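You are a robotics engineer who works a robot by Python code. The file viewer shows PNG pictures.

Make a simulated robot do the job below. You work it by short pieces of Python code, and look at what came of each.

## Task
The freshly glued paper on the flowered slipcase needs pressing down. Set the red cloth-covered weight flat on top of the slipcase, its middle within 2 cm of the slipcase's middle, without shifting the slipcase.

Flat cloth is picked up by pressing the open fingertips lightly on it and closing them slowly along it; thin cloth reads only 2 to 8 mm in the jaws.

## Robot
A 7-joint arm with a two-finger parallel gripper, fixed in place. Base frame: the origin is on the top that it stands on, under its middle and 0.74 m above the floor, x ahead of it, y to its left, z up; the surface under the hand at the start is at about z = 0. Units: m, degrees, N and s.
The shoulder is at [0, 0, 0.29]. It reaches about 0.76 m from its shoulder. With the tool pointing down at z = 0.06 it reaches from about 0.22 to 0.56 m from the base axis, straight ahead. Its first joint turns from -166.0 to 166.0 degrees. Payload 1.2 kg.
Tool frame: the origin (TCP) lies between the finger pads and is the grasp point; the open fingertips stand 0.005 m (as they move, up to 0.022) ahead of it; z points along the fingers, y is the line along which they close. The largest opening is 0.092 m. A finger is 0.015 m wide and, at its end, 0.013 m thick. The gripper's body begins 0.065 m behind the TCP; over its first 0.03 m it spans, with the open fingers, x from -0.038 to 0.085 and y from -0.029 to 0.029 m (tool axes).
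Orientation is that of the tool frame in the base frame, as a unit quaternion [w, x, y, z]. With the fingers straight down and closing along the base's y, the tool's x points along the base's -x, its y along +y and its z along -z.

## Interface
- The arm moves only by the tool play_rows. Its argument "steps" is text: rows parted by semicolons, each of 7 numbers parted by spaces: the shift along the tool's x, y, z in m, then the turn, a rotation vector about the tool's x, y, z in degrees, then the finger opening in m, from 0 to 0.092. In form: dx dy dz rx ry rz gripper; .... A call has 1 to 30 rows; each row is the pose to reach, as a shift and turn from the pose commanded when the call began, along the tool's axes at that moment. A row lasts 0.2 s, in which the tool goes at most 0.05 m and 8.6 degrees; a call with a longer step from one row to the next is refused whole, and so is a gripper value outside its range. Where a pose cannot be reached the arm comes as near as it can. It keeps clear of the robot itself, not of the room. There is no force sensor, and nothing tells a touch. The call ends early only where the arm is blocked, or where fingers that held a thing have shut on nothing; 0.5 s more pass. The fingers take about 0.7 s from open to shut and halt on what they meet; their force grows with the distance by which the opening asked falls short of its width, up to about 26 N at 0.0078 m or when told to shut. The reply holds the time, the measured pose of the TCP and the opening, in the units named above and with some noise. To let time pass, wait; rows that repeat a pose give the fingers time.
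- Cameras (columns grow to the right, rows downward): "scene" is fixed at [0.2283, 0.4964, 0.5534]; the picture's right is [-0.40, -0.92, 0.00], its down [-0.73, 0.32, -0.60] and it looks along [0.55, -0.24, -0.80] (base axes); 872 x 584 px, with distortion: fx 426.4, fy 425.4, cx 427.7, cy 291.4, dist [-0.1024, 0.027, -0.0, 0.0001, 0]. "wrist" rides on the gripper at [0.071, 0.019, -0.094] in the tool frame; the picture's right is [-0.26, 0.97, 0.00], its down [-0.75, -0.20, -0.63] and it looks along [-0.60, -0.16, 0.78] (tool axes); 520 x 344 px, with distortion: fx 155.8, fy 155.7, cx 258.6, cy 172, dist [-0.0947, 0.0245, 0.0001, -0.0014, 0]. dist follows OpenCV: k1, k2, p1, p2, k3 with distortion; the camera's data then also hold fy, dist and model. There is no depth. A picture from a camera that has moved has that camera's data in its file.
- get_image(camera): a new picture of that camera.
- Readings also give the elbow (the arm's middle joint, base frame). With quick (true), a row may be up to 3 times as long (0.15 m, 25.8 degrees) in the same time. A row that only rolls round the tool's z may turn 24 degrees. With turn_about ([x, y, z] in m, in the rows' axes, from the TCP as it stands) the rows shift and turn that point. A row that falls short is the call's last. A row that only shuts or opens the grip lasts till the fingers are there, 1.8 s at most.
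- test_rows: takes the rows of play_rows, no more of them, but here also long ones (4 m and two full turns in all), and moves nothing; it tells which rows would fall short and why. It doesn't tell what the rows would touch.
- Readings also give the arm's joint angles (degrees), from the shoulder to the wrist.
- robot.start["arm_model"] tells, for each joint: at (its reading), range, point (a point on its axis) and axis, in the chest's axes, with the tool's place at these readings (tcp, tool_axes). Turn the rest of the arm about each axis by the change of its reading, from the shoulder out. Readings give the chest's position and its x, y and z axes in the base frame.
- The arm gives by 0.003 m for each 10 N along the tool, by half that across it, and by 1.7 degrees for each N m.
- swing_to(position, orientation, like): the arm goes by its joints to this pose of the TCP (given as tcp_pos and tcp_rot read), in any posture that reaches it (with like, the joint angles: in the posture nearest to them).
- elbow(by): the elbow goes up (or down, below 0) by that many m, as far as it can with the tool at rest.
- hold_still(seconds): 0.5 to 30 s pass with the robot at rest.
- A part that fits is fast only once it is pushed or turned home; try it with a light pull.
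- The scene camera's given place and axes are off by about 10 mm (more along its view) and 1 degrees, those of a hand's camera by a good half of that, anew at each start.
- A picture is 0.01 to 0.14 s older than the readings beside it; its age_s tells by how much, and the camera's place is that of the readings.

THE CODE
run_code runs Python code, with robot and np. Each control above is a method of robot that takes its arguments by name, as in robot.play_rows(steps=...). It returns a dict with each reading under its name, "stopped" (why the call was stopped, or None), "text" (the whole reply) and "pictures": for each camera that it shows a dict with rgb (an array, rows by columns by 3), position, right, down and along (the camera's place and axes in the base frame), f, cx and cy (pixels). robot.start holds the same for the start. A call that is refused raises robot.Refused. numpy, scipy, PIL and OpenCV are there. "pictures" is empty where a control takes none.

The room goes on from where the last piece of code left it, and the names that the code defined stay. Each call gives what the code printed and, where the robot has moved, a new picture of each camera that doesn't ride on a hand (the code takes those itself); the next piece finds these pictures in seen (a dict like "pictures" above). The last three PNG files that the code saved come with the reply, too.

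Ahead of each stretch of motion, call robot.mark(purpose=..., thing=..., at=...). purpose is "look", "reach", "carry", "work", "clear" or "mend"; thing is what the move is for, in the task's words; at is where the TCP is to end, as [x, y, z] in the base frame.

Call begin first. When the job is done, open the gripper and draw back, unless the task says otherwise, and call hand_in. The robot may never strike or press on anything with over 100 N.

Request:
begin()

```text
The code runs in /workdir/runs/start0.
t: 0.0
tcp_pos: [0.3499, 0.174, 0.2625]
tcp_rot: [0.0, -0.001, 1.0, 0.001]
opening: 0.092
joint angles: [-26.7, 21.5, -0.5, 94.0, -0.4, 64.5, 26.6]
elbow: [0.1196, 0.0604, 0.549]
chest position: [-0.0002, 0.0, 0.2902]
chest axes: [[1.0, 0.0002, 0.0], [-0.0002, 1.0, 0.0], [0.0, 0.0, 1.0]]
at 0 s; pictures: scene
```

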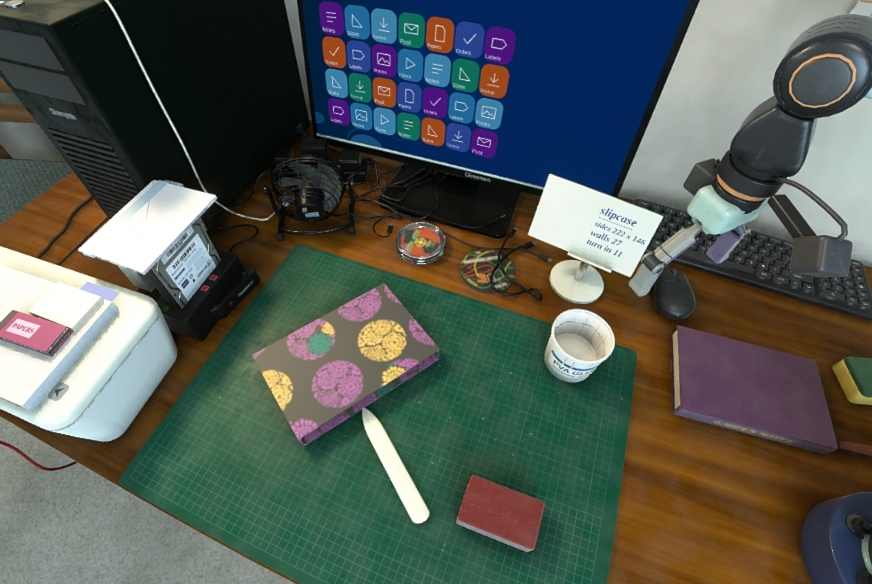

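```python
import cv2
from PIL import Image
print(robot.start.keys())
print(robot.start['arm_model'])
s=robot.get_image(camera='scene'); w=robot.get_image(camera='wrist')
print(s['text']); print(w['text'])
S=s['pictures']['scene']; W=w['pictures']['wrist']
for P in (S,W):
    print({k:v for k,v in P.items() if k!='rgb'})
Image.fromarray(S['rgb']).resize((1744,1168),Image.LANCZOS).save('s.png')
Image.fromarray(W['rgb']).resize((1560,1032),Image.LANCZOS).save('w.png')
```

```text
dict_keys(['stopped', 'text', 't', 'tcp_pos', 'tcp_rot', 'opening', 'joint angles', 'elbow', 'chest position', 'chest axes', 'pictures', 'arm_model'])
{'at': [-26.67, 21.5, -0.51, 94.03, -0.44, 64.47, 26.58], 'range': [[-164.0, 164.0], [-84.0, 118.0], [-147.0, 147.0], [2.0, 147.0], [-84.0, 84.0], [-115.0, 115.0], [-172.0, 172.0]], 'point': [[0.0, 0.0, -0.1], [0.0, 0.0, 0.0], [0.0285, 0.0143, 0.081], [0.12, 0.06, 0.2589], [0.3066, 0.1516, 0.1929], [0.3502, 0.1734, 0.1696], [0.3502, 0.1734, 0.0996]], 'axis': [[0.0, 0.0, -1.0], [-0.4489, 0.8936, 0.0], [0.3275, 0.1645, 0.9304], [-0.4415, 0.8973, -0.0033], [-0.3853, -0.1929, -0.9024], [-0.4476, 0.8942, 0.0], [0.0001, 0.0001, -1.0]], 'slides': [False, False, False, False, False, False, False], 'tcp': [0.3502, 0.1734, -0.0264], 'tool_axes': [[-1.0, -0.0002, -0.0001], [-0.0002, 1.0, 0.0001], [0.0001, 0.0001, -1.0]]}
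taken
taken
{'position': array([0.2283, 0.4964, 0.5534]), 'right': array([-0.4027, -0.9153,  0.    ]), 'down': array([-0.7323,  0.3222, -0.5999]), 'along': array([ 0.5491, -0.2416, -0.8001]), 'f': 426.4, 'cx': 427.7, 'cy': 291.4, 'fy': 425.4, 'dist': array([-1.024e-01,  2.700e-02, -0.000e+00,  1.000e-04,  0.000e+00]), 'model': 'radial', 'age_s': 0.101}
{'position': array([0.2795, 0.1926, 0.3569]), 'right': array([ 0.2615,  0.9652, -0.0018]), 'down': array([ 0.7537, -0.203 ,  0.6252]), 'along': array([ 0.603 , -0.1648, -0.7805]), 'f': 155.8, 'cx': 258.6, 'cy': 172.0, 'fy': 155.7, 'dist': array([-0.0947,  0.0245,  0.0001, -0.0014,  0.    ]), 'model': 'radial', 'age_s': 0.033}
at 0 s; pictures: s.png, w.png
```

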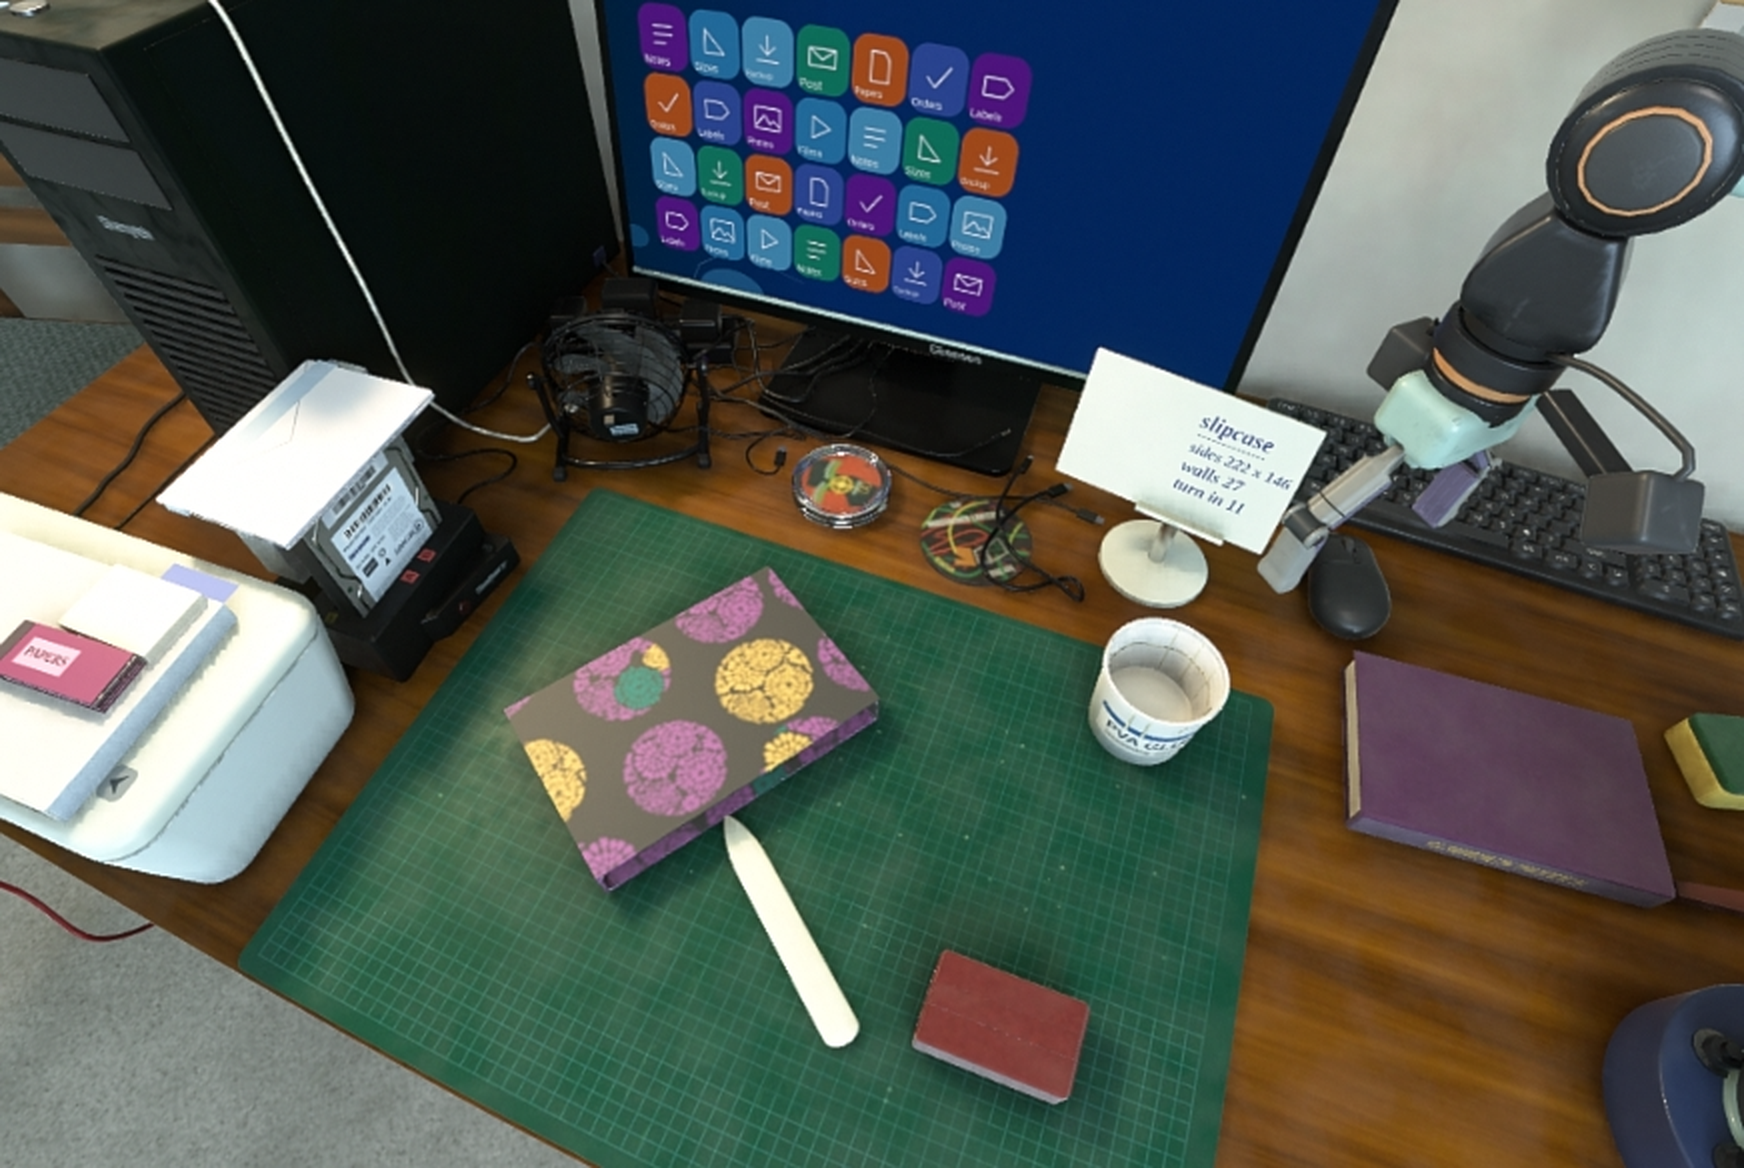

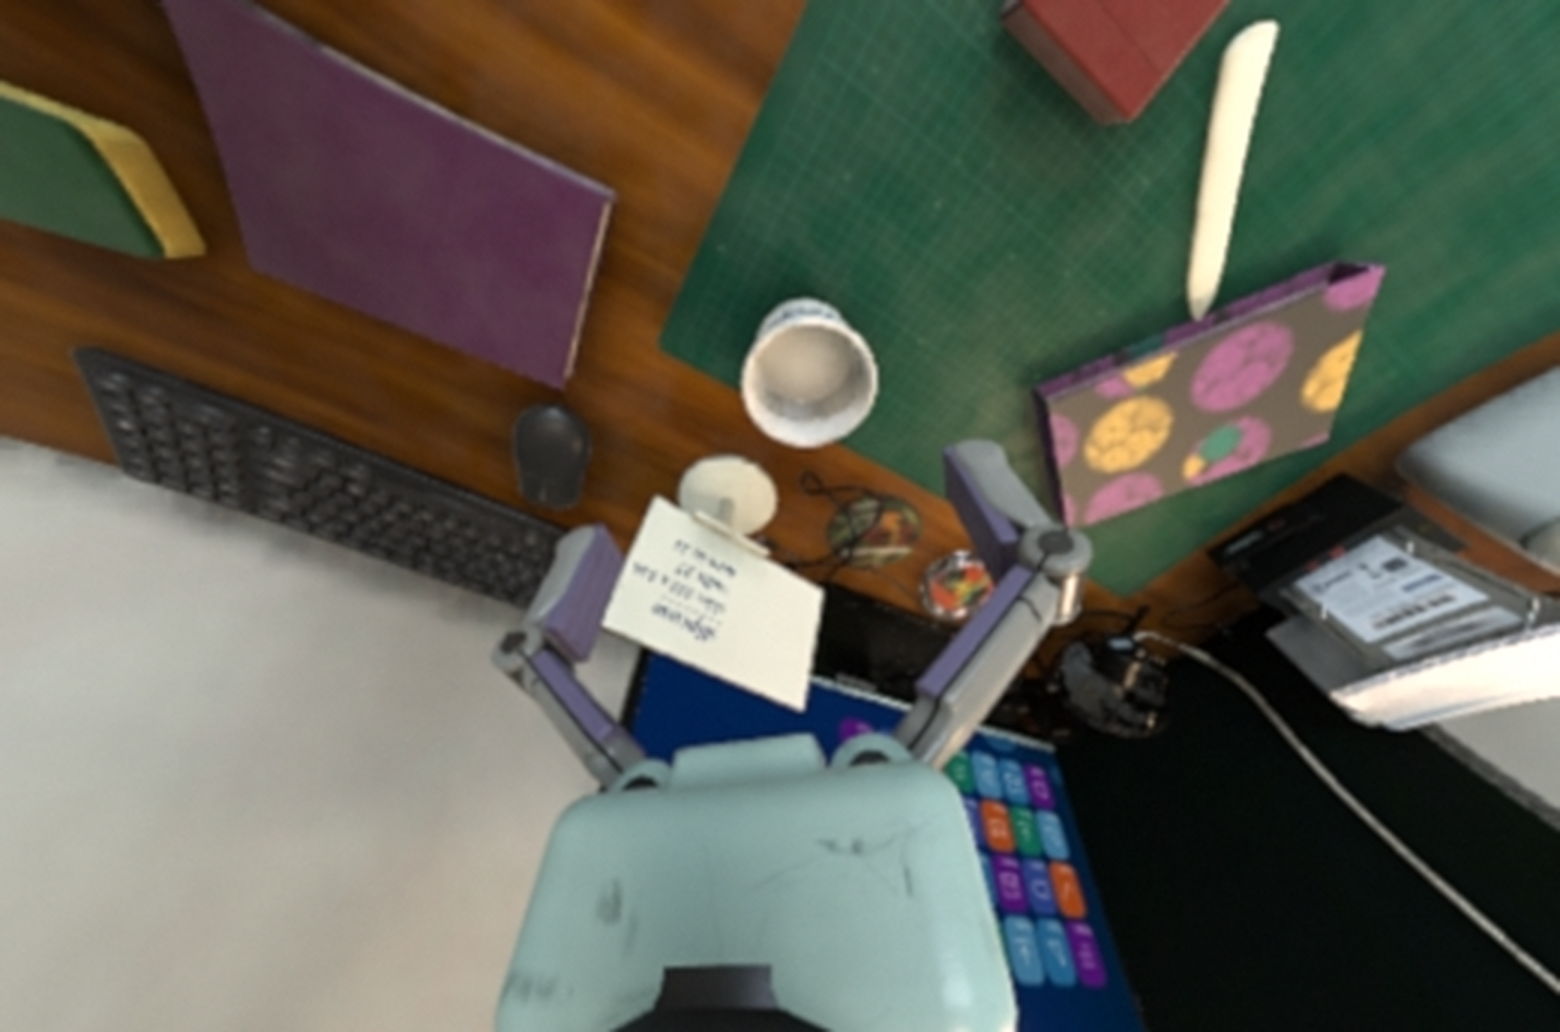

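```python
def crop(P,x0,y0,x1,y1,k,name,gamma=1.0):
    a=P['rgb'][y0:y1,x0:x1]
    a=(255*(a/255.)**gamma).astype(np.uint8)
    im=cv2.resize(a,None,fx=k,fy=k,interpolation=cv2.INTER_CUBIC)
    step=10 if k>=6 else 20
    for x in range((x0//step+1)*step,x1,step):
        X=int((x-x0+.5)*k); cv2.line(im,(X,0),(X,8),(255,255,0),1); cv2.putText(im,str(x),(X-12,20),0,.4,(255,255,0),1)
    for y in range((y0//step+1)*step,y1,step):
        Y=int((y-y0+.5)*k); cv2.line(im,(0,Y),(8,Y),(255,255,0),1); cv2.putText(im,str(y),(10,Y+4),0,.4,(255,255,0),1)
    Image.fromarray(im).save(name)
def ray(P,u,v):
    K=np.array([[P['f'],0,P['cx']],[0,P['fy'],P['cy']],[0,0,1.]])
    x,y=cv2.undistortPointsIter(np.array([[[u,v]]],float),K,np.array(P['dist'],float),None,None,(3,100,1e-9))[0,0]
    d=x*P['right']+y*P['down']+P['along']
    return np.array(P['position']),d/np.linalg.norm(d)
def onz(P,u,v,z):
    o,d=ray(P,u,v); return o+d*(z-o[2])/d[2]
def proj(P,X):
    X=np.atleast_2d(X)-P['position']
    c=np.stack([X@P['right'],X@P['down'],X@P['along']],1)
    K=np.array([[P['f'],0,P['cx']],[0,P['fy'],P['cy']],[0,0,1.]])
    return cv2.projectPoints(c,np.zeros(3),np.zeros(3),K,np.array(P['dist'],float))[0][:,0]
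def tri(obs):
    A=np.zeros((3,3));b=np.zeros(3);rs=[ray(*o) for o in obs]
    for o,d in rs:
        M=np.eye(3)-np.outer(d,d);A+=M;b+=M@o
    X=np.linalg.solve(A,b)
    return X,[np.linalg.norm(np.cross(X-o,d)) for o,d in rs]
crop(S,440,460,560,565,10,'a.png',.8)
crop(S,235,270,455,460,6,'b.png',.8)
crop(W,320,0,480,190,7,'c.png',.8)
```

```text
at 0 s; pictures: a.png, b.png, c.png
```

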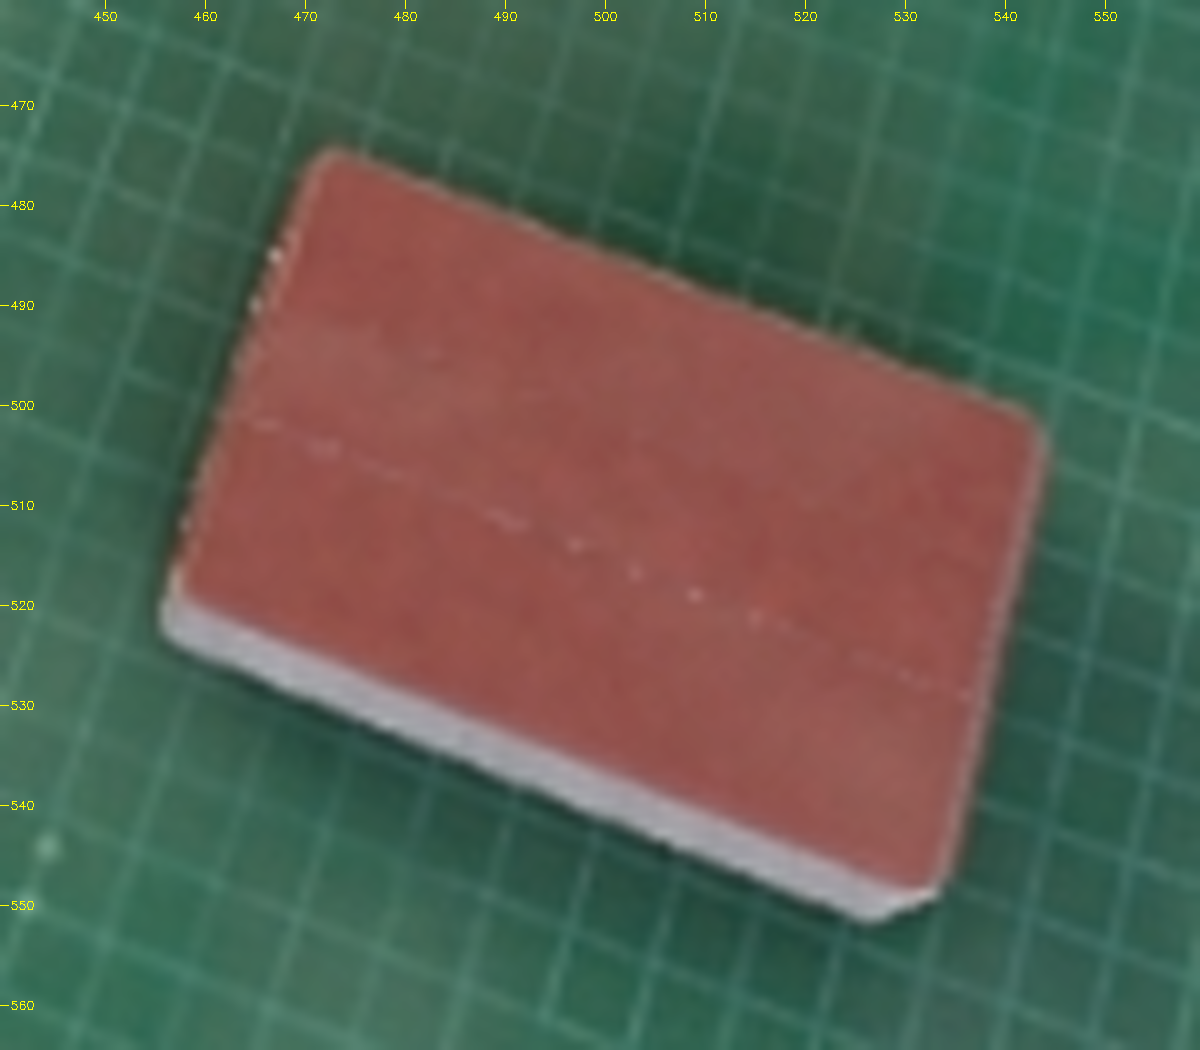

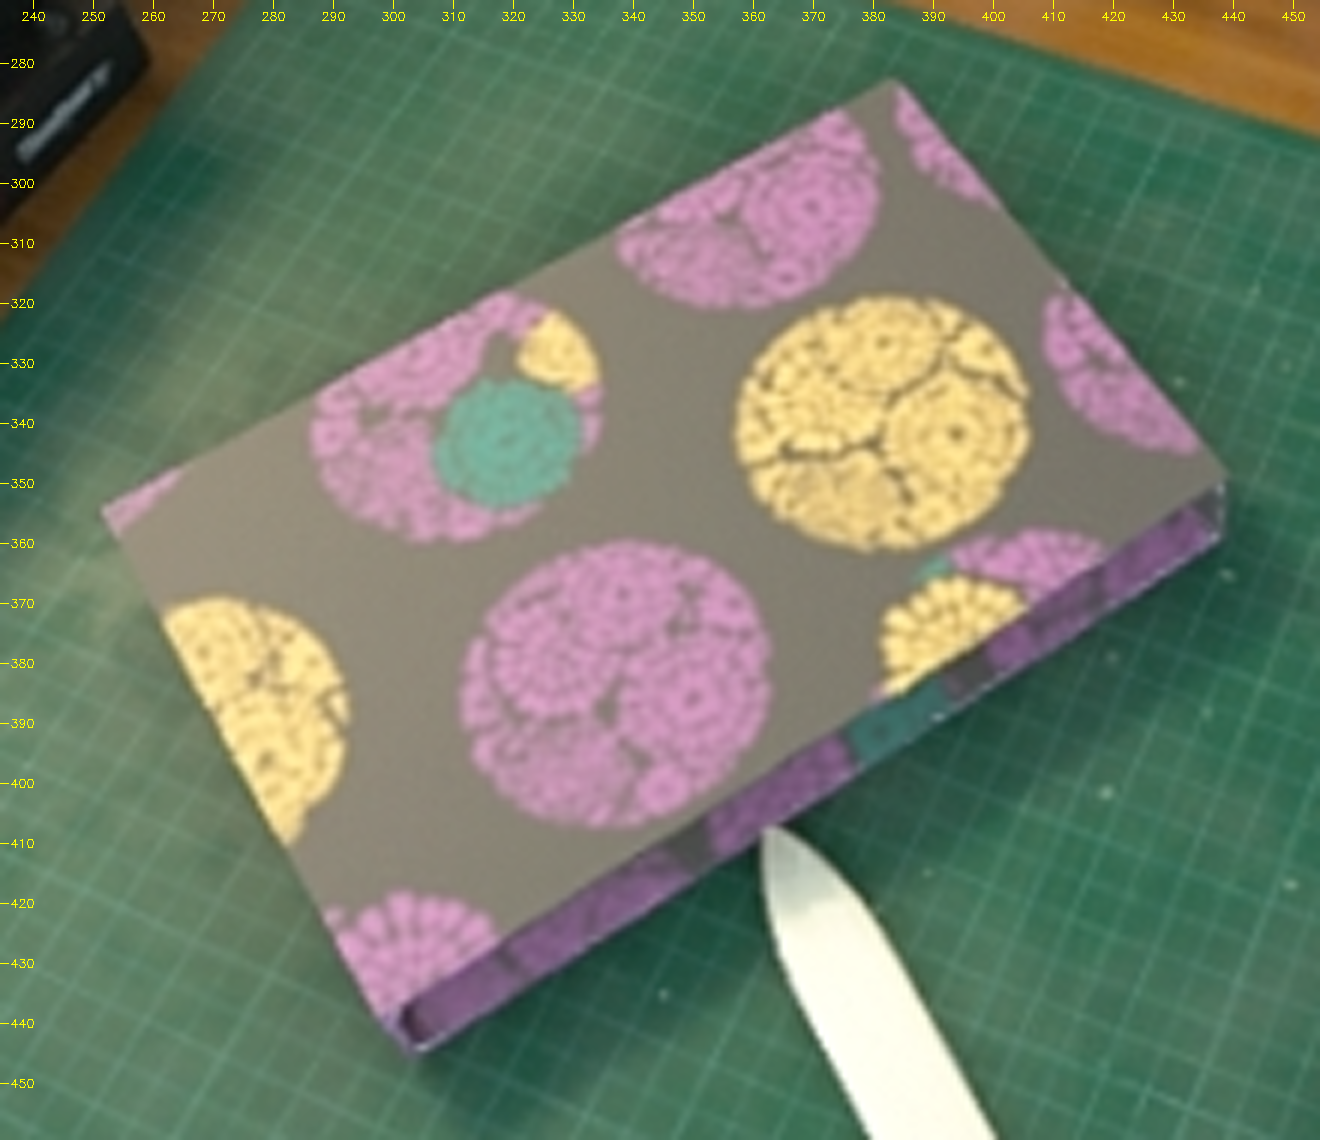

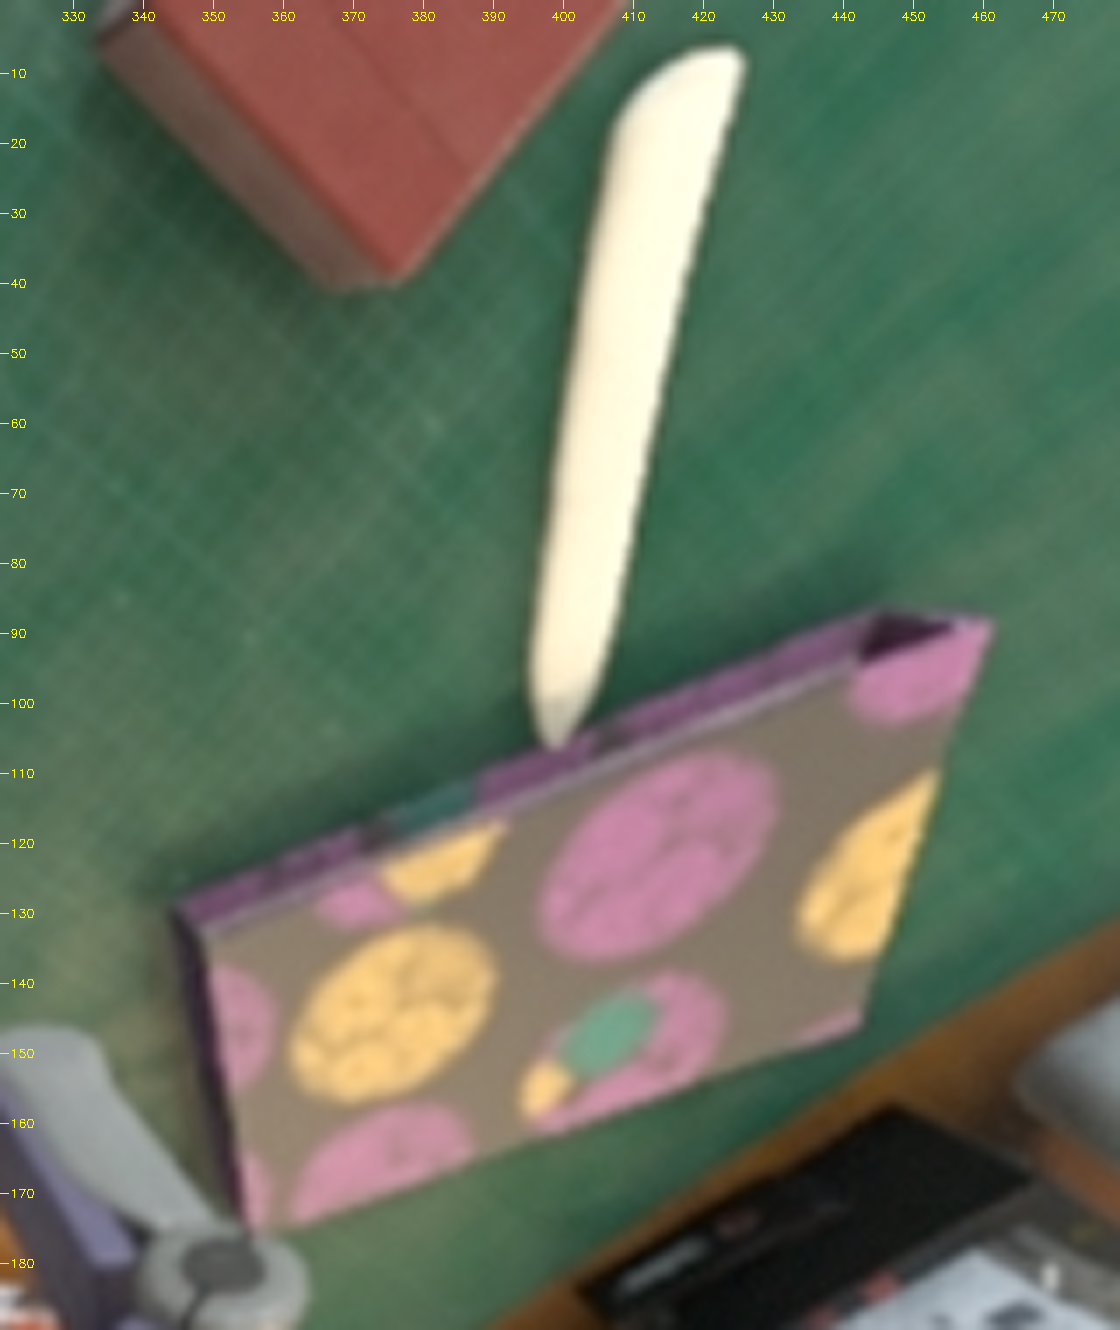

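```python
pairs={'case_A':((251.3,354.5),(442.7,145.6)),'case_B':((383.5,282.3),(354.7,176.5)),'case_C':((439,348),(348,133)),'case_D':((298.3,440),(461.5,88)),
'caseC_bot':((438.3,359),(343.8,129)),'caseD_bot':((303,445.7),(445.5,86)),
'foldertip':((362.8,407),(399,106.5)),'teal':((318.8,343.3),(406.3,147.2)),'yellow':((381.5,340),(375.5,144.2)),
'wt_corner':((472,473.5),(376.5,41)),'matcorner':((636.5,350.5),(219.5,116)),'matcorner2':((297.5,243),(375,199.5)),'speck':((418.7,401.5),(355,90.5))}
for k,(a,b) in pairs.items():
    X,e=tri([(S,*a),(W,*b)]);print(k,X.round(4),np.round(e,4))
for z in (0.025,0.03,0.035):
  for P,i in ((S,0),(W,1)):
    C=np.array([onz(P,*pairs['case_'+c][i],z) for c in 'ABCD']);print(z,C.mean(0).round(4),[np.linalg.norm(C[i]-C[i-1]).round(4) for i in range(4)])
wt=[(472,473.3),(545,501),(533.8,549.8),(455.7,518.7)]
for z in (0.02,0.03,0.04):
    C=np.array([onz(S,*p,z) for p in wt]);print(z,C.round(4),C.mean(0).round(4),[np.linalg.norm(C[i]-C[i-1]).round(4) for i in range(4)])
print(onz(S,455,523.3,0.002),onz(S,527,552.3,0.002))
```

```text
case_A [0.5808 0.6108 0.0275] [0.0055 0.0055]
case_B [0.6382 0.3929 0.0162] [0.0033 0.0033]
case_C [0.4909 0.3615 0.0148] [0.0065 0.0065]
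case_D [0.437  0.5781 0.0268] [0.0051 0.0051]
caseC_bot [ 0.4904  0.3627 -0.0124] [0.0044 0.0044]
caseD_bot [ 0.4382  0.5788 -0.0034] [0.0064 0.0064]
foldertip [ 0.4593  0.4896 -0.0038] [0.0054 0.0054]
teal [0.5637 0.5176 0.0234] [0.005 0.005]
yellow [0.535  0.4329 0.0206] [0.0047 0.0047]
wt_corner [0.3157 0.3971 0.0229] [0.0058 0.0058]
matcorner [ 0.3848  0.0619 -0.0343] [0.0041 0.0041]
matcorner2 [ 0.8051  0.5004 -0.0073] [0.0032 0.0032]
speck [ 0.4326  0.4084 -0.0477] [0.0246 0.0246]
0.025 [0.5402 0.4863 0.025 ] [np.float64(0.1495), np.float64(0.2226), np.float64(0.1458), np.float64(0.2215)]
0.025 [0.5275 0.4831 0.025 ] [np.float64(0.1473), np.float64(0.2291), np.float64(0.1506), np.float64(0.227)]
0.03 [0.5372 0.4864 0.03  ] [np.float64(0.1481), np.float64(0.2205), np.float64(0.1444), np.float64(0.2194)]
0.03 [0.5238 0.4787 0.03  ] [np.float64(0.1451), np.float64(0.2256), np.float64(0.1483), np.float64(0.2236)]
0.035 [0.5343 0.4865 0.035 ] [np.float64(0.1466), np.float64(0.2184), np.float64(0.143), np.float64(0.2173)]
0.035 [0.52   0.4744 0.035 ] [np.float64(0.1429), np.float64(0.2222), np.float64(0.146), np.float64(0.2202)]
0.02 [[0.3223 0.3969 0.02  ]
 [0.2583 0.3335 0.02  ]
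 [0.2193 0.3721 0.02  ]
 [0.2844 0.4368 0.02  ]] [0.2711 0.3848 0.02  ] [np.float64(0.055), np.float64(0.0901), np.float64(0.0549), np.float64(0.0918)]
0.03 [[0.3205 0.3988 0.03  ]
 [0.2577 0.3365 0.03  ]
 [0.2195 0.3745 0.03  ]
 [0.2834 0.438  0.03  ]] [0.2703 0.3869 0.03  ] [np.float64(0.054), np.float64(0.0884), np.float64(0.0539), np.float64(0.0901)]
0.04 [[0.3188 0.4006 0.04  ]
 [0.2572 0.3396 0.04  ]
 [0.2197 0.3768 0.04  ]
 [0.2823 0.4391 0.04  ]] [0.2695 0.389  0.04  ] [np.float64(0.053), np.float64(0.0867), np.float64(0.0528), np.float64(0.0883)]
[0.28211054 0.43777665 0.002     ] [0.22010176 0.37636364 0.002     ]
at 0 s; pictures: none, as the robot has not moved
```

```python
from scipy.spatial.transform import Rotation as Rot, Slerp
from scipy.optimize import least_squares, minimize
AM=robot.start['arm_model']; CH=np.array([0,0,0.29])
q0=np.array(AM['at']); RNG=np.array(AM['range'])
def fk(q,allp=False):
    R=np.eye(3);t=np.zeros(3);pts=[]
    for i in range(7):
        a=np.array(AM['axis'][i]);a/=np.linalg.norm(a);p=np.array(AM['point'][i])
        pts.append(R@p+t+CH)
        Ri=Rot.from_rotvec(a*np.radians(q[i]-q0[i])).as_matrix()
        t=t+R@(p-Ri@p);R=R@Ri
    P=R@np.array(AM['tcp'])+t+CH; RR=R@np.array(AM['tool_axes']).T
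    return (P,RR,np.array(pts)) if allp else (P,RR)
def toolR(az,pitch):
    a,p=np.radians([az,pitch])
    z=np.array([np.cos(a)*np.cos(p),np.sin(a)*np.cos(p),-np.sin(p)])
    x=np.array([np.cos(a)*np.sin(p),np.sin(a)*np.sin(p),np.cos(p)])
    return np.stack([x,np.cross(z,x),z],1)
def ik(P,R,qi,w=1e-5):
    def f(q):
        p,r=fk(q);return np.r_[p-P,0.2*Rot.from_matrix(r@R.T).as_rotvec(),w*(q-qi)]
    s=least_squares(f,np.clip(qi,RNG[:,0]+.01,RNG[:,1]-.01),bounds=(RNG[:,0],RNG[:,1]))
    return s.x,np.linalg.norm(s.fun[:3]),np.degrees(np.linalg.norm(s.fun[3:6])/.2)
np.set_printoptions(suppress=True,precision=4,linewidth=160)
for pitch in (25,30,35,40,45):
  for sg in (1,-1):
    qg,e1,e2=ik(np.array([.264,.383,.018]),toolR(45,pitch),np.array([-55,50,0,100,0,-40,sg*170.]))
    print(pitch,sg,'grasp',qg.round(1),round(e1,4),round(e2,2))
    for r in np.arange(.73,.66,-.002):
        a=np.radians(42.2)
        q,e1,e2=ik(np.array([r*np.cos(a),r*np.sin(a),.048]),toolR(42.2,pitch),np.array([-42,90,sg*10,25,0,10,sg*170.]))
        if e1<3e-4 and e2<.2: print('    rmax',round(r,3),q.round(1));break
crop(S,610,130,872,320,5,'a.png',.8)
crop(W,150,130,380,280,6,'b.png',.8)
```

```text
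25 1 grasp [-25.1  82.7  45.7 114.9  38.8 -75.  172. ] 0.0 0.0
    rmax 0.718 [-41.3 100.2   9.2  13.    1.5   1.7 170.7]
25 -1 grasp [ -57.2   71.3   13.7  114.1   51.5  -63.5 -136.9] 0.0 0.0
    rmax 0.718 [ -43.1  100.2   -8.9   13.    -1.5    1.7 -170.9]
30 1 grasp [-22.9  82.2  50.1 115.1  43.2 -68.2 172. ] 0.0 0.0
    rmax 0.714 [-41.2  97.2   9.   15.8   2.7   6.8 170.9]
30 -1 grasp [ -60.3   66.6    7.9  115.4   37.5  -56.7 -144.4] 0.0 0.0
    rmax 0.714 [ -43.2   97.2   -9.    15.8   -2.7    6.8 -170.9]
35 1 grasp [-21.4  81.4  53.5 114.6  46.5 -61.  172. ] 0.0 0.0
    rmax 0.708 [-41.2  94.8   8.7  17.7   3.6  12.3 171.2]
35 -1 grasp [ -61.5   63.1    4.3  115.6   27.4  -49.8 -150.8] 0.0 0.0
    rmax 0.708 [ -43.2   94.8   -8.7   17.7   -3.6   12.3 -171.2]
40 1 grasp [-20.8  79.9  55.7 113.6  48.5 -53.3 172. ] 0.0 0.0
    rmax 0.7 [-41.2  92.5   8.3  19.7   4.5  17.6 171.4]
40 -1 grasp [ -61.6   60.3    2.3  115.1   20.3  -42.5 -155.9] 0.0 0.0
    rmax 0.7 [ -43.1   92.4   -8.3   19.7   -4.5   17.6 -171.4]
45 1 grasp [-21.   77.8  56.6 112.1  49.  -45.1 172. ] 0.0 0.0
    rmax 0.692 [-41.8  93.4   7.3  15.    5.   26.4 172. ]
45 -1 grasp [ -61.1   58.1    1.4  113.8   15.4  -34.8 -159.8] 0.0 0.0
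    rmax 0.692 [ -42.6   93.4   -7.3   15.    -5.    26.4 -172. ]
at 0 s; pictures: a.png, b.png
```

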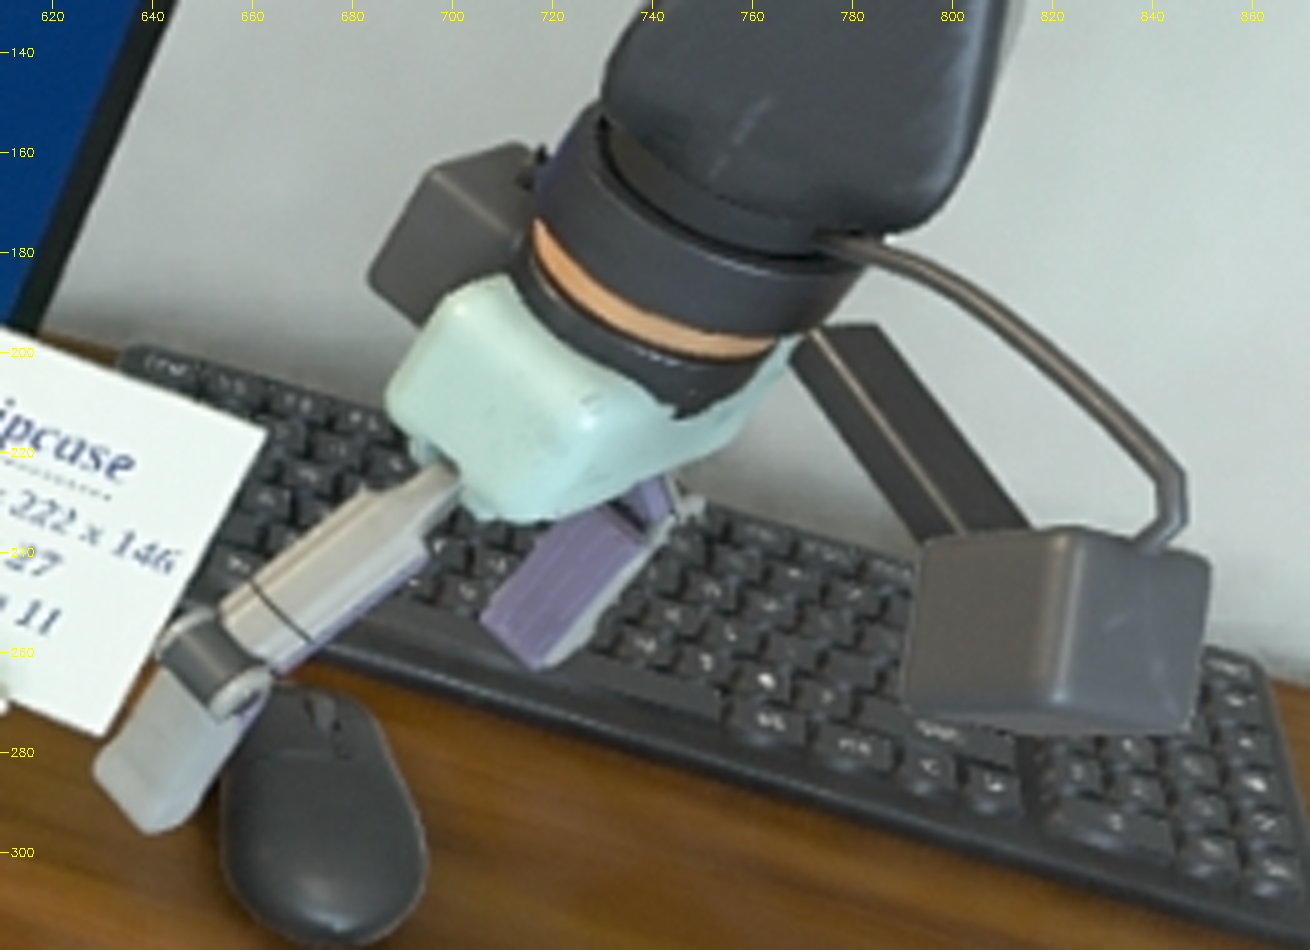

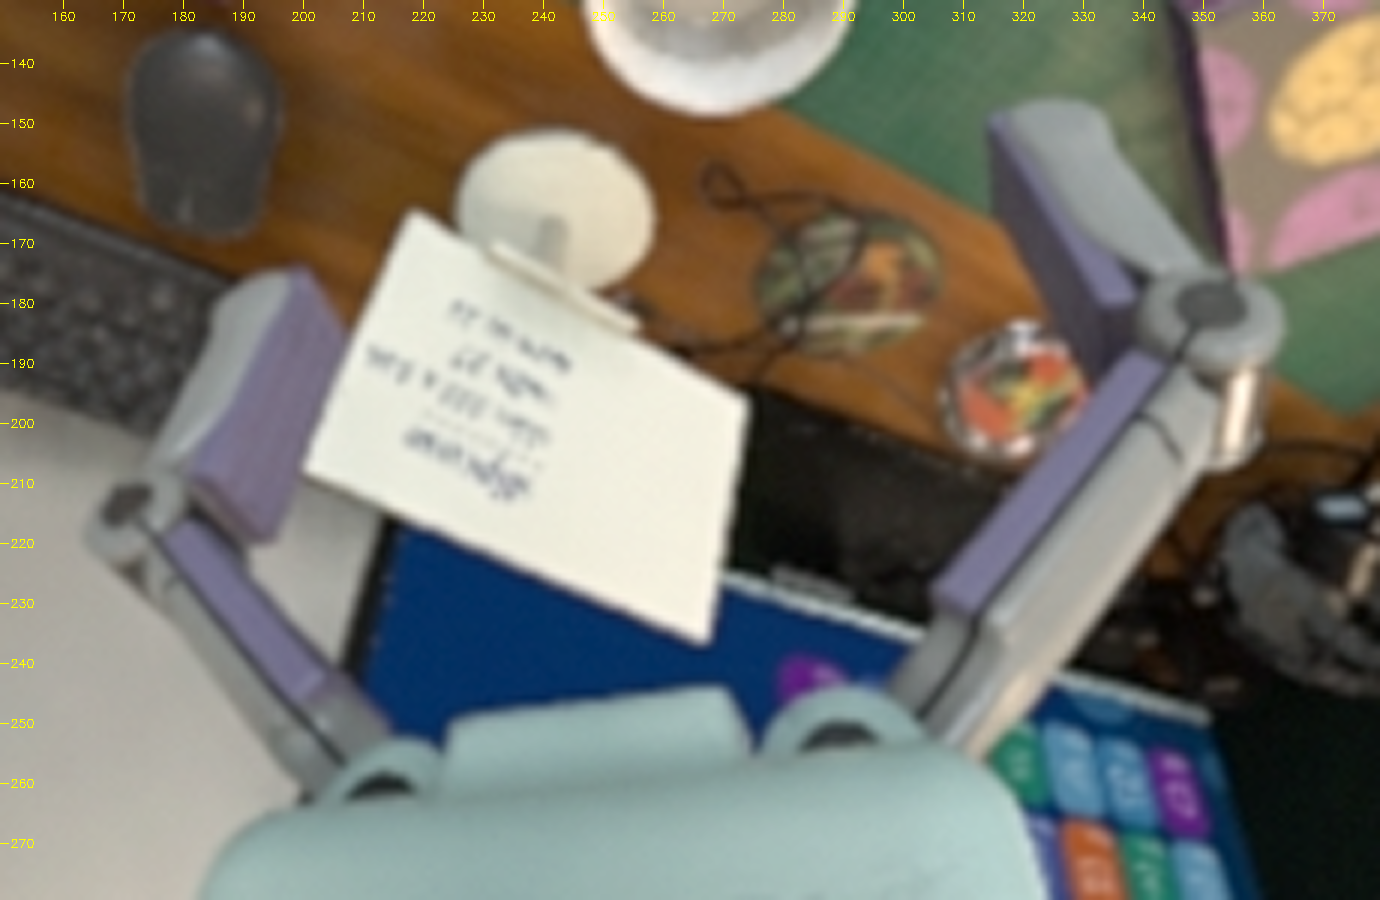

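```python
def Rq(q): return Rot.from_quat([q[1],q[2],q[3],q[0]]).as_matrix()
def qR(R): q=Rot.from_matrix(R).as_quat(); return [float(q[3]),float(q[0]),float(q[1]),float(q[2])]
T0=(np.array(robot.start['tcp_pos']),Rq(robot.start['tcp_rot']))
tips=np.array([[.0075,-.046,.005],[-.0075,-.046,.005],[.0075,.046,.005],[-.0075,.046,.005]])
tw=tips@T0[1].T+T0[0]
print(proj(S,tw));print(proj(W,tw))
def ortho(P,x0,x1,y0,y1,z,res):
    xs=np.arange(x1,x0,-res);ys=np.arange(y1,y0,-res)
    X,Y=np.meshgrid(xs,ys,indexing='ij')
    Q=np.stack([X,Y,np.full_like(X,z)],-1)-P['position']
    d=Q@P['along'];x=Q@P['right']/d;y=Q@P['down']/d
    k1,k2,p1,p2,k3=P['dist'];r2=x*x+y*y;g=1+k1*r2+k2*r2*r2
    u=(x*g+2*p1*x*y+p2*(r2+2*x*x))*P['f']+P['cx'];v=(y*g+p1*(r2+2*y*y)+2*p2*x*y)*P['fy']+P['cy']
    u[d<=0]=-9
    return cv2.remap(P['rgb'],u.astype(np.float32),v.astype(np.float32),cv2.INTER_CUBIC)
Image.fromarray(ortho(S,.1,.85,-.15,.8,.002,.0007)).save('a.png')
Image.fromarray(ortho(W,.1,.85,-.15,.8,.002,.0007)).save('b.png')
```

```text
[[731.6149 265.6258]
 [720.0293 254.8567]
 [661.7185 296.9347]
 [650.4852 284.6938]]
[[202.8036 170.0382]
 [210.9096 183.0559]
 [317.9756 143.9861]
 [318.6774 160.4844]]
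at 0 s; pictures: a.png, b.png
```

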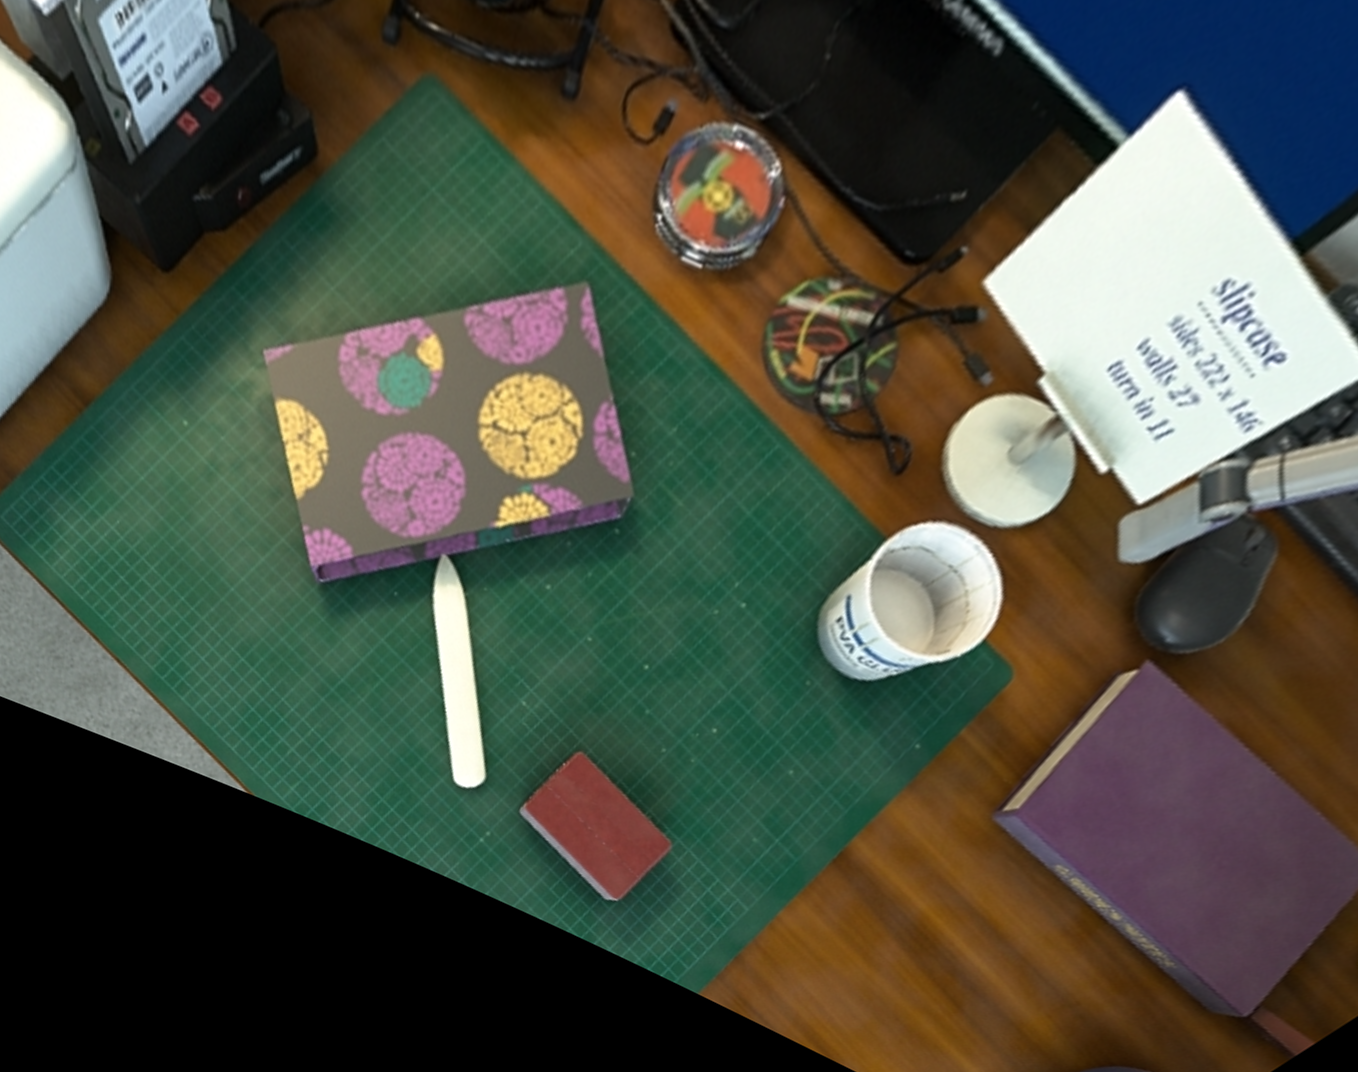

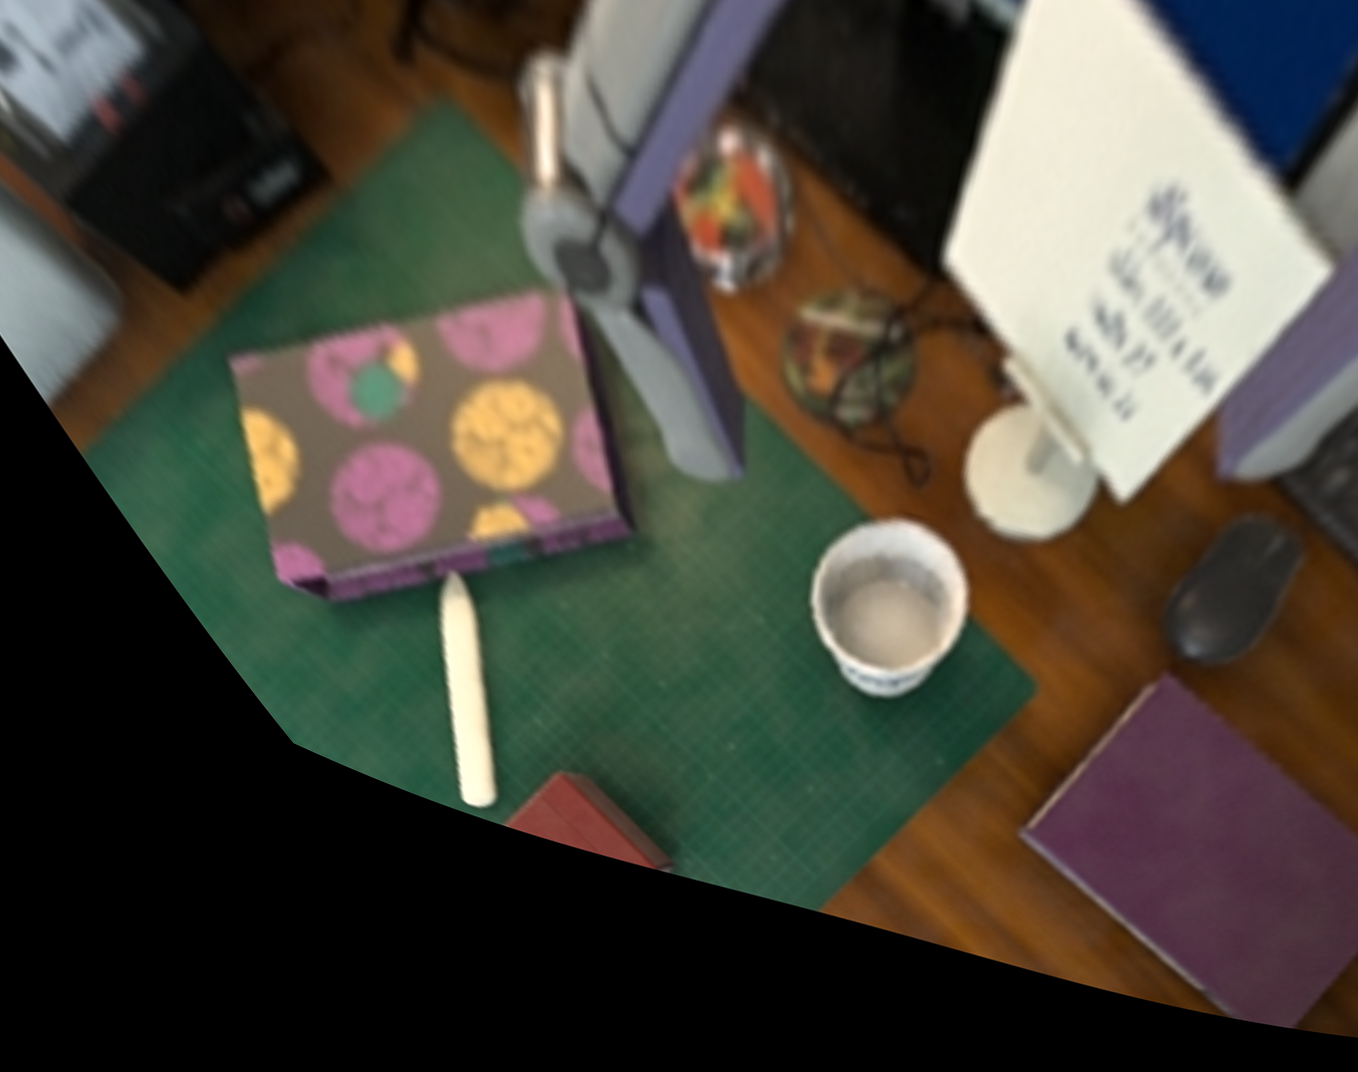

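```python
def o2p(P,c,r): return tuple(proj(P,[.85-r*.0007,.8-c*.0007,.002])[0])
# obs: name -> list of (view, u, v, sigma)
views={'S':(S,None),'W0':(W,T0)}
obs={}
def add(n,v,uv,s=.7): obs.setdefault(n,[]).append((v,uv[0],uv[1],s))
for k,(a,b) in pairs.items():
    if k in('speck','matcorner','matcorner2'):continue
    add(k,'S',a);add(k,'W0',b)
for k,a,b in [('m_c1',(1017,677),(1040,688)),('m_c2',(430,68),(447,96)),('fend',(469,787),(479,806)),('m_s1',(712,733),(732,746)),('m_s2',(918,745),(938,762)),('stand',(1009,460),(1030,472)),('m_loop',(898,455),(917,467)),('m_coaster',(831,345),(849,358)),('dock',(165,268),(185,290)),('book1',(1147,661),(1166,674))]:
    add(k,'S',o2p(S,*a),1);add(k,'W0',o2p(W,*b),.8)
for i,(a,b) in enumerate(zip([(550.3,173.3),(663,215.7),(630,276.5),(527.7,234)],[(267.8,236.8),(200,207.7),(218.3,164.2),(274.5,196)])):
    add('card%d'%i,'S',a);add('card%d'%i,'W0',b)
# points on the tool: (tool point index, view, pose, uv)
tobs=[(0,'S',T0,(716.3,263.5)),(1,'S',T0,(705.5,253.3)),(0,'W0',T0,(200.5,173.7)),(2,'W0',T0,(314,148.8))]
def corr(P,T,p):
    Q=dict(P)
    if T is None: dR=Rot.from_rotvec(p[3:6]).as_matrix();dt=p[:3]
    else: dR=Rot.from_rotvec(T[1]@p[9:12]).as_matrix();dt=T[1]@p[6:9]
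    Q['position']=P['position']+dt
    for k in('right','down','along'):Q[k]=dR@P[k]
    return Q
def BA(show=True):
    names=list(obs)
    X0=np.array([tri([(views[v][0],a,b) for v,a,b,s in obs[n]])[0] for n in names])
    def f(p):
        C={v:corr(*views[v],p) for v in views};X=dict(zip(names,p[15:].reshape(-1,3)));r=[]
        for n in names:
            for v,a,b,s in obs[n]: r+=list((proj(C[v],X[n])[0]-[a,b])/s)
            if n.startswith('m_'): r.append((X[n][2]-p[12])/.0007)
        for i,v,T,uv in tobs:
            t=tips[i]+[0,np.sign(tips[i][1])*p[13],p[14]]
            r+=list((proj(C[v],T[1]@t+T[0])[0]-uv)/1.2)
        zs=np.array([X[n][2] for n in('case_A','case_B','case_C','case_D','teal','yellow')]);r+=list((zs-zs.mean())/.0005)
        r+=list(p[:3]/.008)+list(p[3:6]/np.radians(.8))+list(p[6:9]/.004)+list(p[9:12]/np.radians(.5))+[(p[12]-.002)/.002,p[13]/.001,p[14]/.002]
        return np.array(r)
    s=least_squares(f,np.r_[np.zeros(15),X0.ravel()],loss='soft_l1',x_scale=.001)
    p=s.x;X=dict(zip(names,p[15:].reshape(-1,3)))
    print('scene',p[:3],np.degrees(p[3:6]),'wrist',p[6:9],np.degrees(p[9:12]),'mat',p[12:15],'rms',np.sqrt(np.mean(s.fun**2)))
    C={v:corr(*views[v],p) for v in views}
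    if show:
        for n in names: print(n,X[n],[np.linalg.norm(proj(C[v],X[n])[0]-[a,b]).round(1).item() for v,a,b,s_ in obs[n]])
    c=np.array([X['case_'+k] for k in 'ABCD']);m=c.mean(0)
    print('case',m,np.hypot(*m[:2]),np.degrees(np.arctan2(m[1],m[0])),[np.linalg.norm(c[i]-c[i-1]).round(4).item() for i in range(4)])
    return p,X,C
p,X,C=BA()
for z in (.025,.03,.035):
    c=np.array([onz(C['S'],*q,z) for q in wt]);d=c[0]-c[1]+c[3]-c[2];print(c.mean(0),[np.linalg.norm(c[i]-c[i-1]).round(4).item() for i in range(4)],np.degrees(np.arctan2(d[1],d[0])),c[2],c[3])
print(onz(C['S'],455,523.3,0.002),onz(C['S'],527,552.3,0.002))
```

```text
scene [-0.0082 -0.0018  0.0017] [-0.8193  0.5643  0.1259] wrist [0.0025 0.0034 0.0015] [ 0.1093 -0.2284  0.0884] mat [ 0.002  -0.0002 -0.0002] rms 0.4241941303579176
case_A [0.5671 0.6005 0.0334] [0.4, 0.6]
case_B [0.6155 0.3863 0.0333] [0.3, 0.6]
case_C [0.4758 0.3554 0.0333] [0.4, 1.9]
case_D [0.426  0.5682 0.0334] [0.2, 0.5]
caseC_bot [0.4744 0.3565 0.0046] [0.0, 0.0]
caseD_bot [0.427  0.5682 0.0055] [0.2, 0.3]
foldertip [0.4466 0.4803 0.0076] [0.0, 0.0]
teal [0.5485 0.508  0.0334] [0.2, 0.3]
yellow [0.5193 0.4249 0.0333] [0.2, 0.4]
wt_corner [0.3072 0.3903 0.0345] [0.3, 0.4]
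m_c1 [0.3658 0.0745 0.002 ] [0.6, 0.6]
m_c2 [0.7844 0.4903 0.002 ] [0.2, 0.4]
fend [0.2851 0.4623 0.0068] [0.1, 0.1]
m_s1 [0.3255 0.2902 0.0019] [0.9, 0.7]
m_s2 [0.3159 0.1454 0.0021] [0.7, 0.5]
stand [0.5174 0.0818 0.0028] [0.0, 0.0]
m_loop [0.5208 0.1604 0.002 ] [0.2, 0.2]
m_coaster [0.5973 0.2082 0.002 ] [0.2, 0.2]
dock [ 0.6475  0.6751 -0.0013] [0.3, 0.4]
book1 [ 0.3719 -0.0031  0.0191] [0.1, 0.1]
card0 [0.6009 0.1292 0.1778] [0.3, 0.5]
card1 [0.4712 0.0295 0.1743] [0.4, 0.5]
card2 [0.4533 0.0525 0.0724] [0.3, 0.6]
card3 [0.5845 0.1547 0.0776] [0.3, 0.5]
case [0.5211 0.4776 0.0334] 0.706876211106545 42.505901730571495 [0.1447, 0.2195, 0.1431, 0.2186]
[0.2577 0.3759 0.025 ] [0.0548, 0.0899, 0.0548, 0.0916] 45.11201531939775 [0.2062 0.363  0.025 ] [0.2709 0.4279 0.025 ]
[0.2574 0.377  0.03  ] [0.0543, 0.0891, 0.0543, 0.0907] 45.11201531939775 [0.2064 0.3643 0.03  ] [0.2704 0.4285 0.03  ]
[0.257  0.3781 0.035 ] [0.0537, 0.0882, 0.0538, 0.0899] 45.11201531939773 [0.2065 0.3655 0.035 ] [0.2699 0.4292 0.035 ]
[0.2688 0.4279 0.002 ] [0.2067 0.3658 0.002 ]
at 0 s; pictures: none, as the robot has not moved
```

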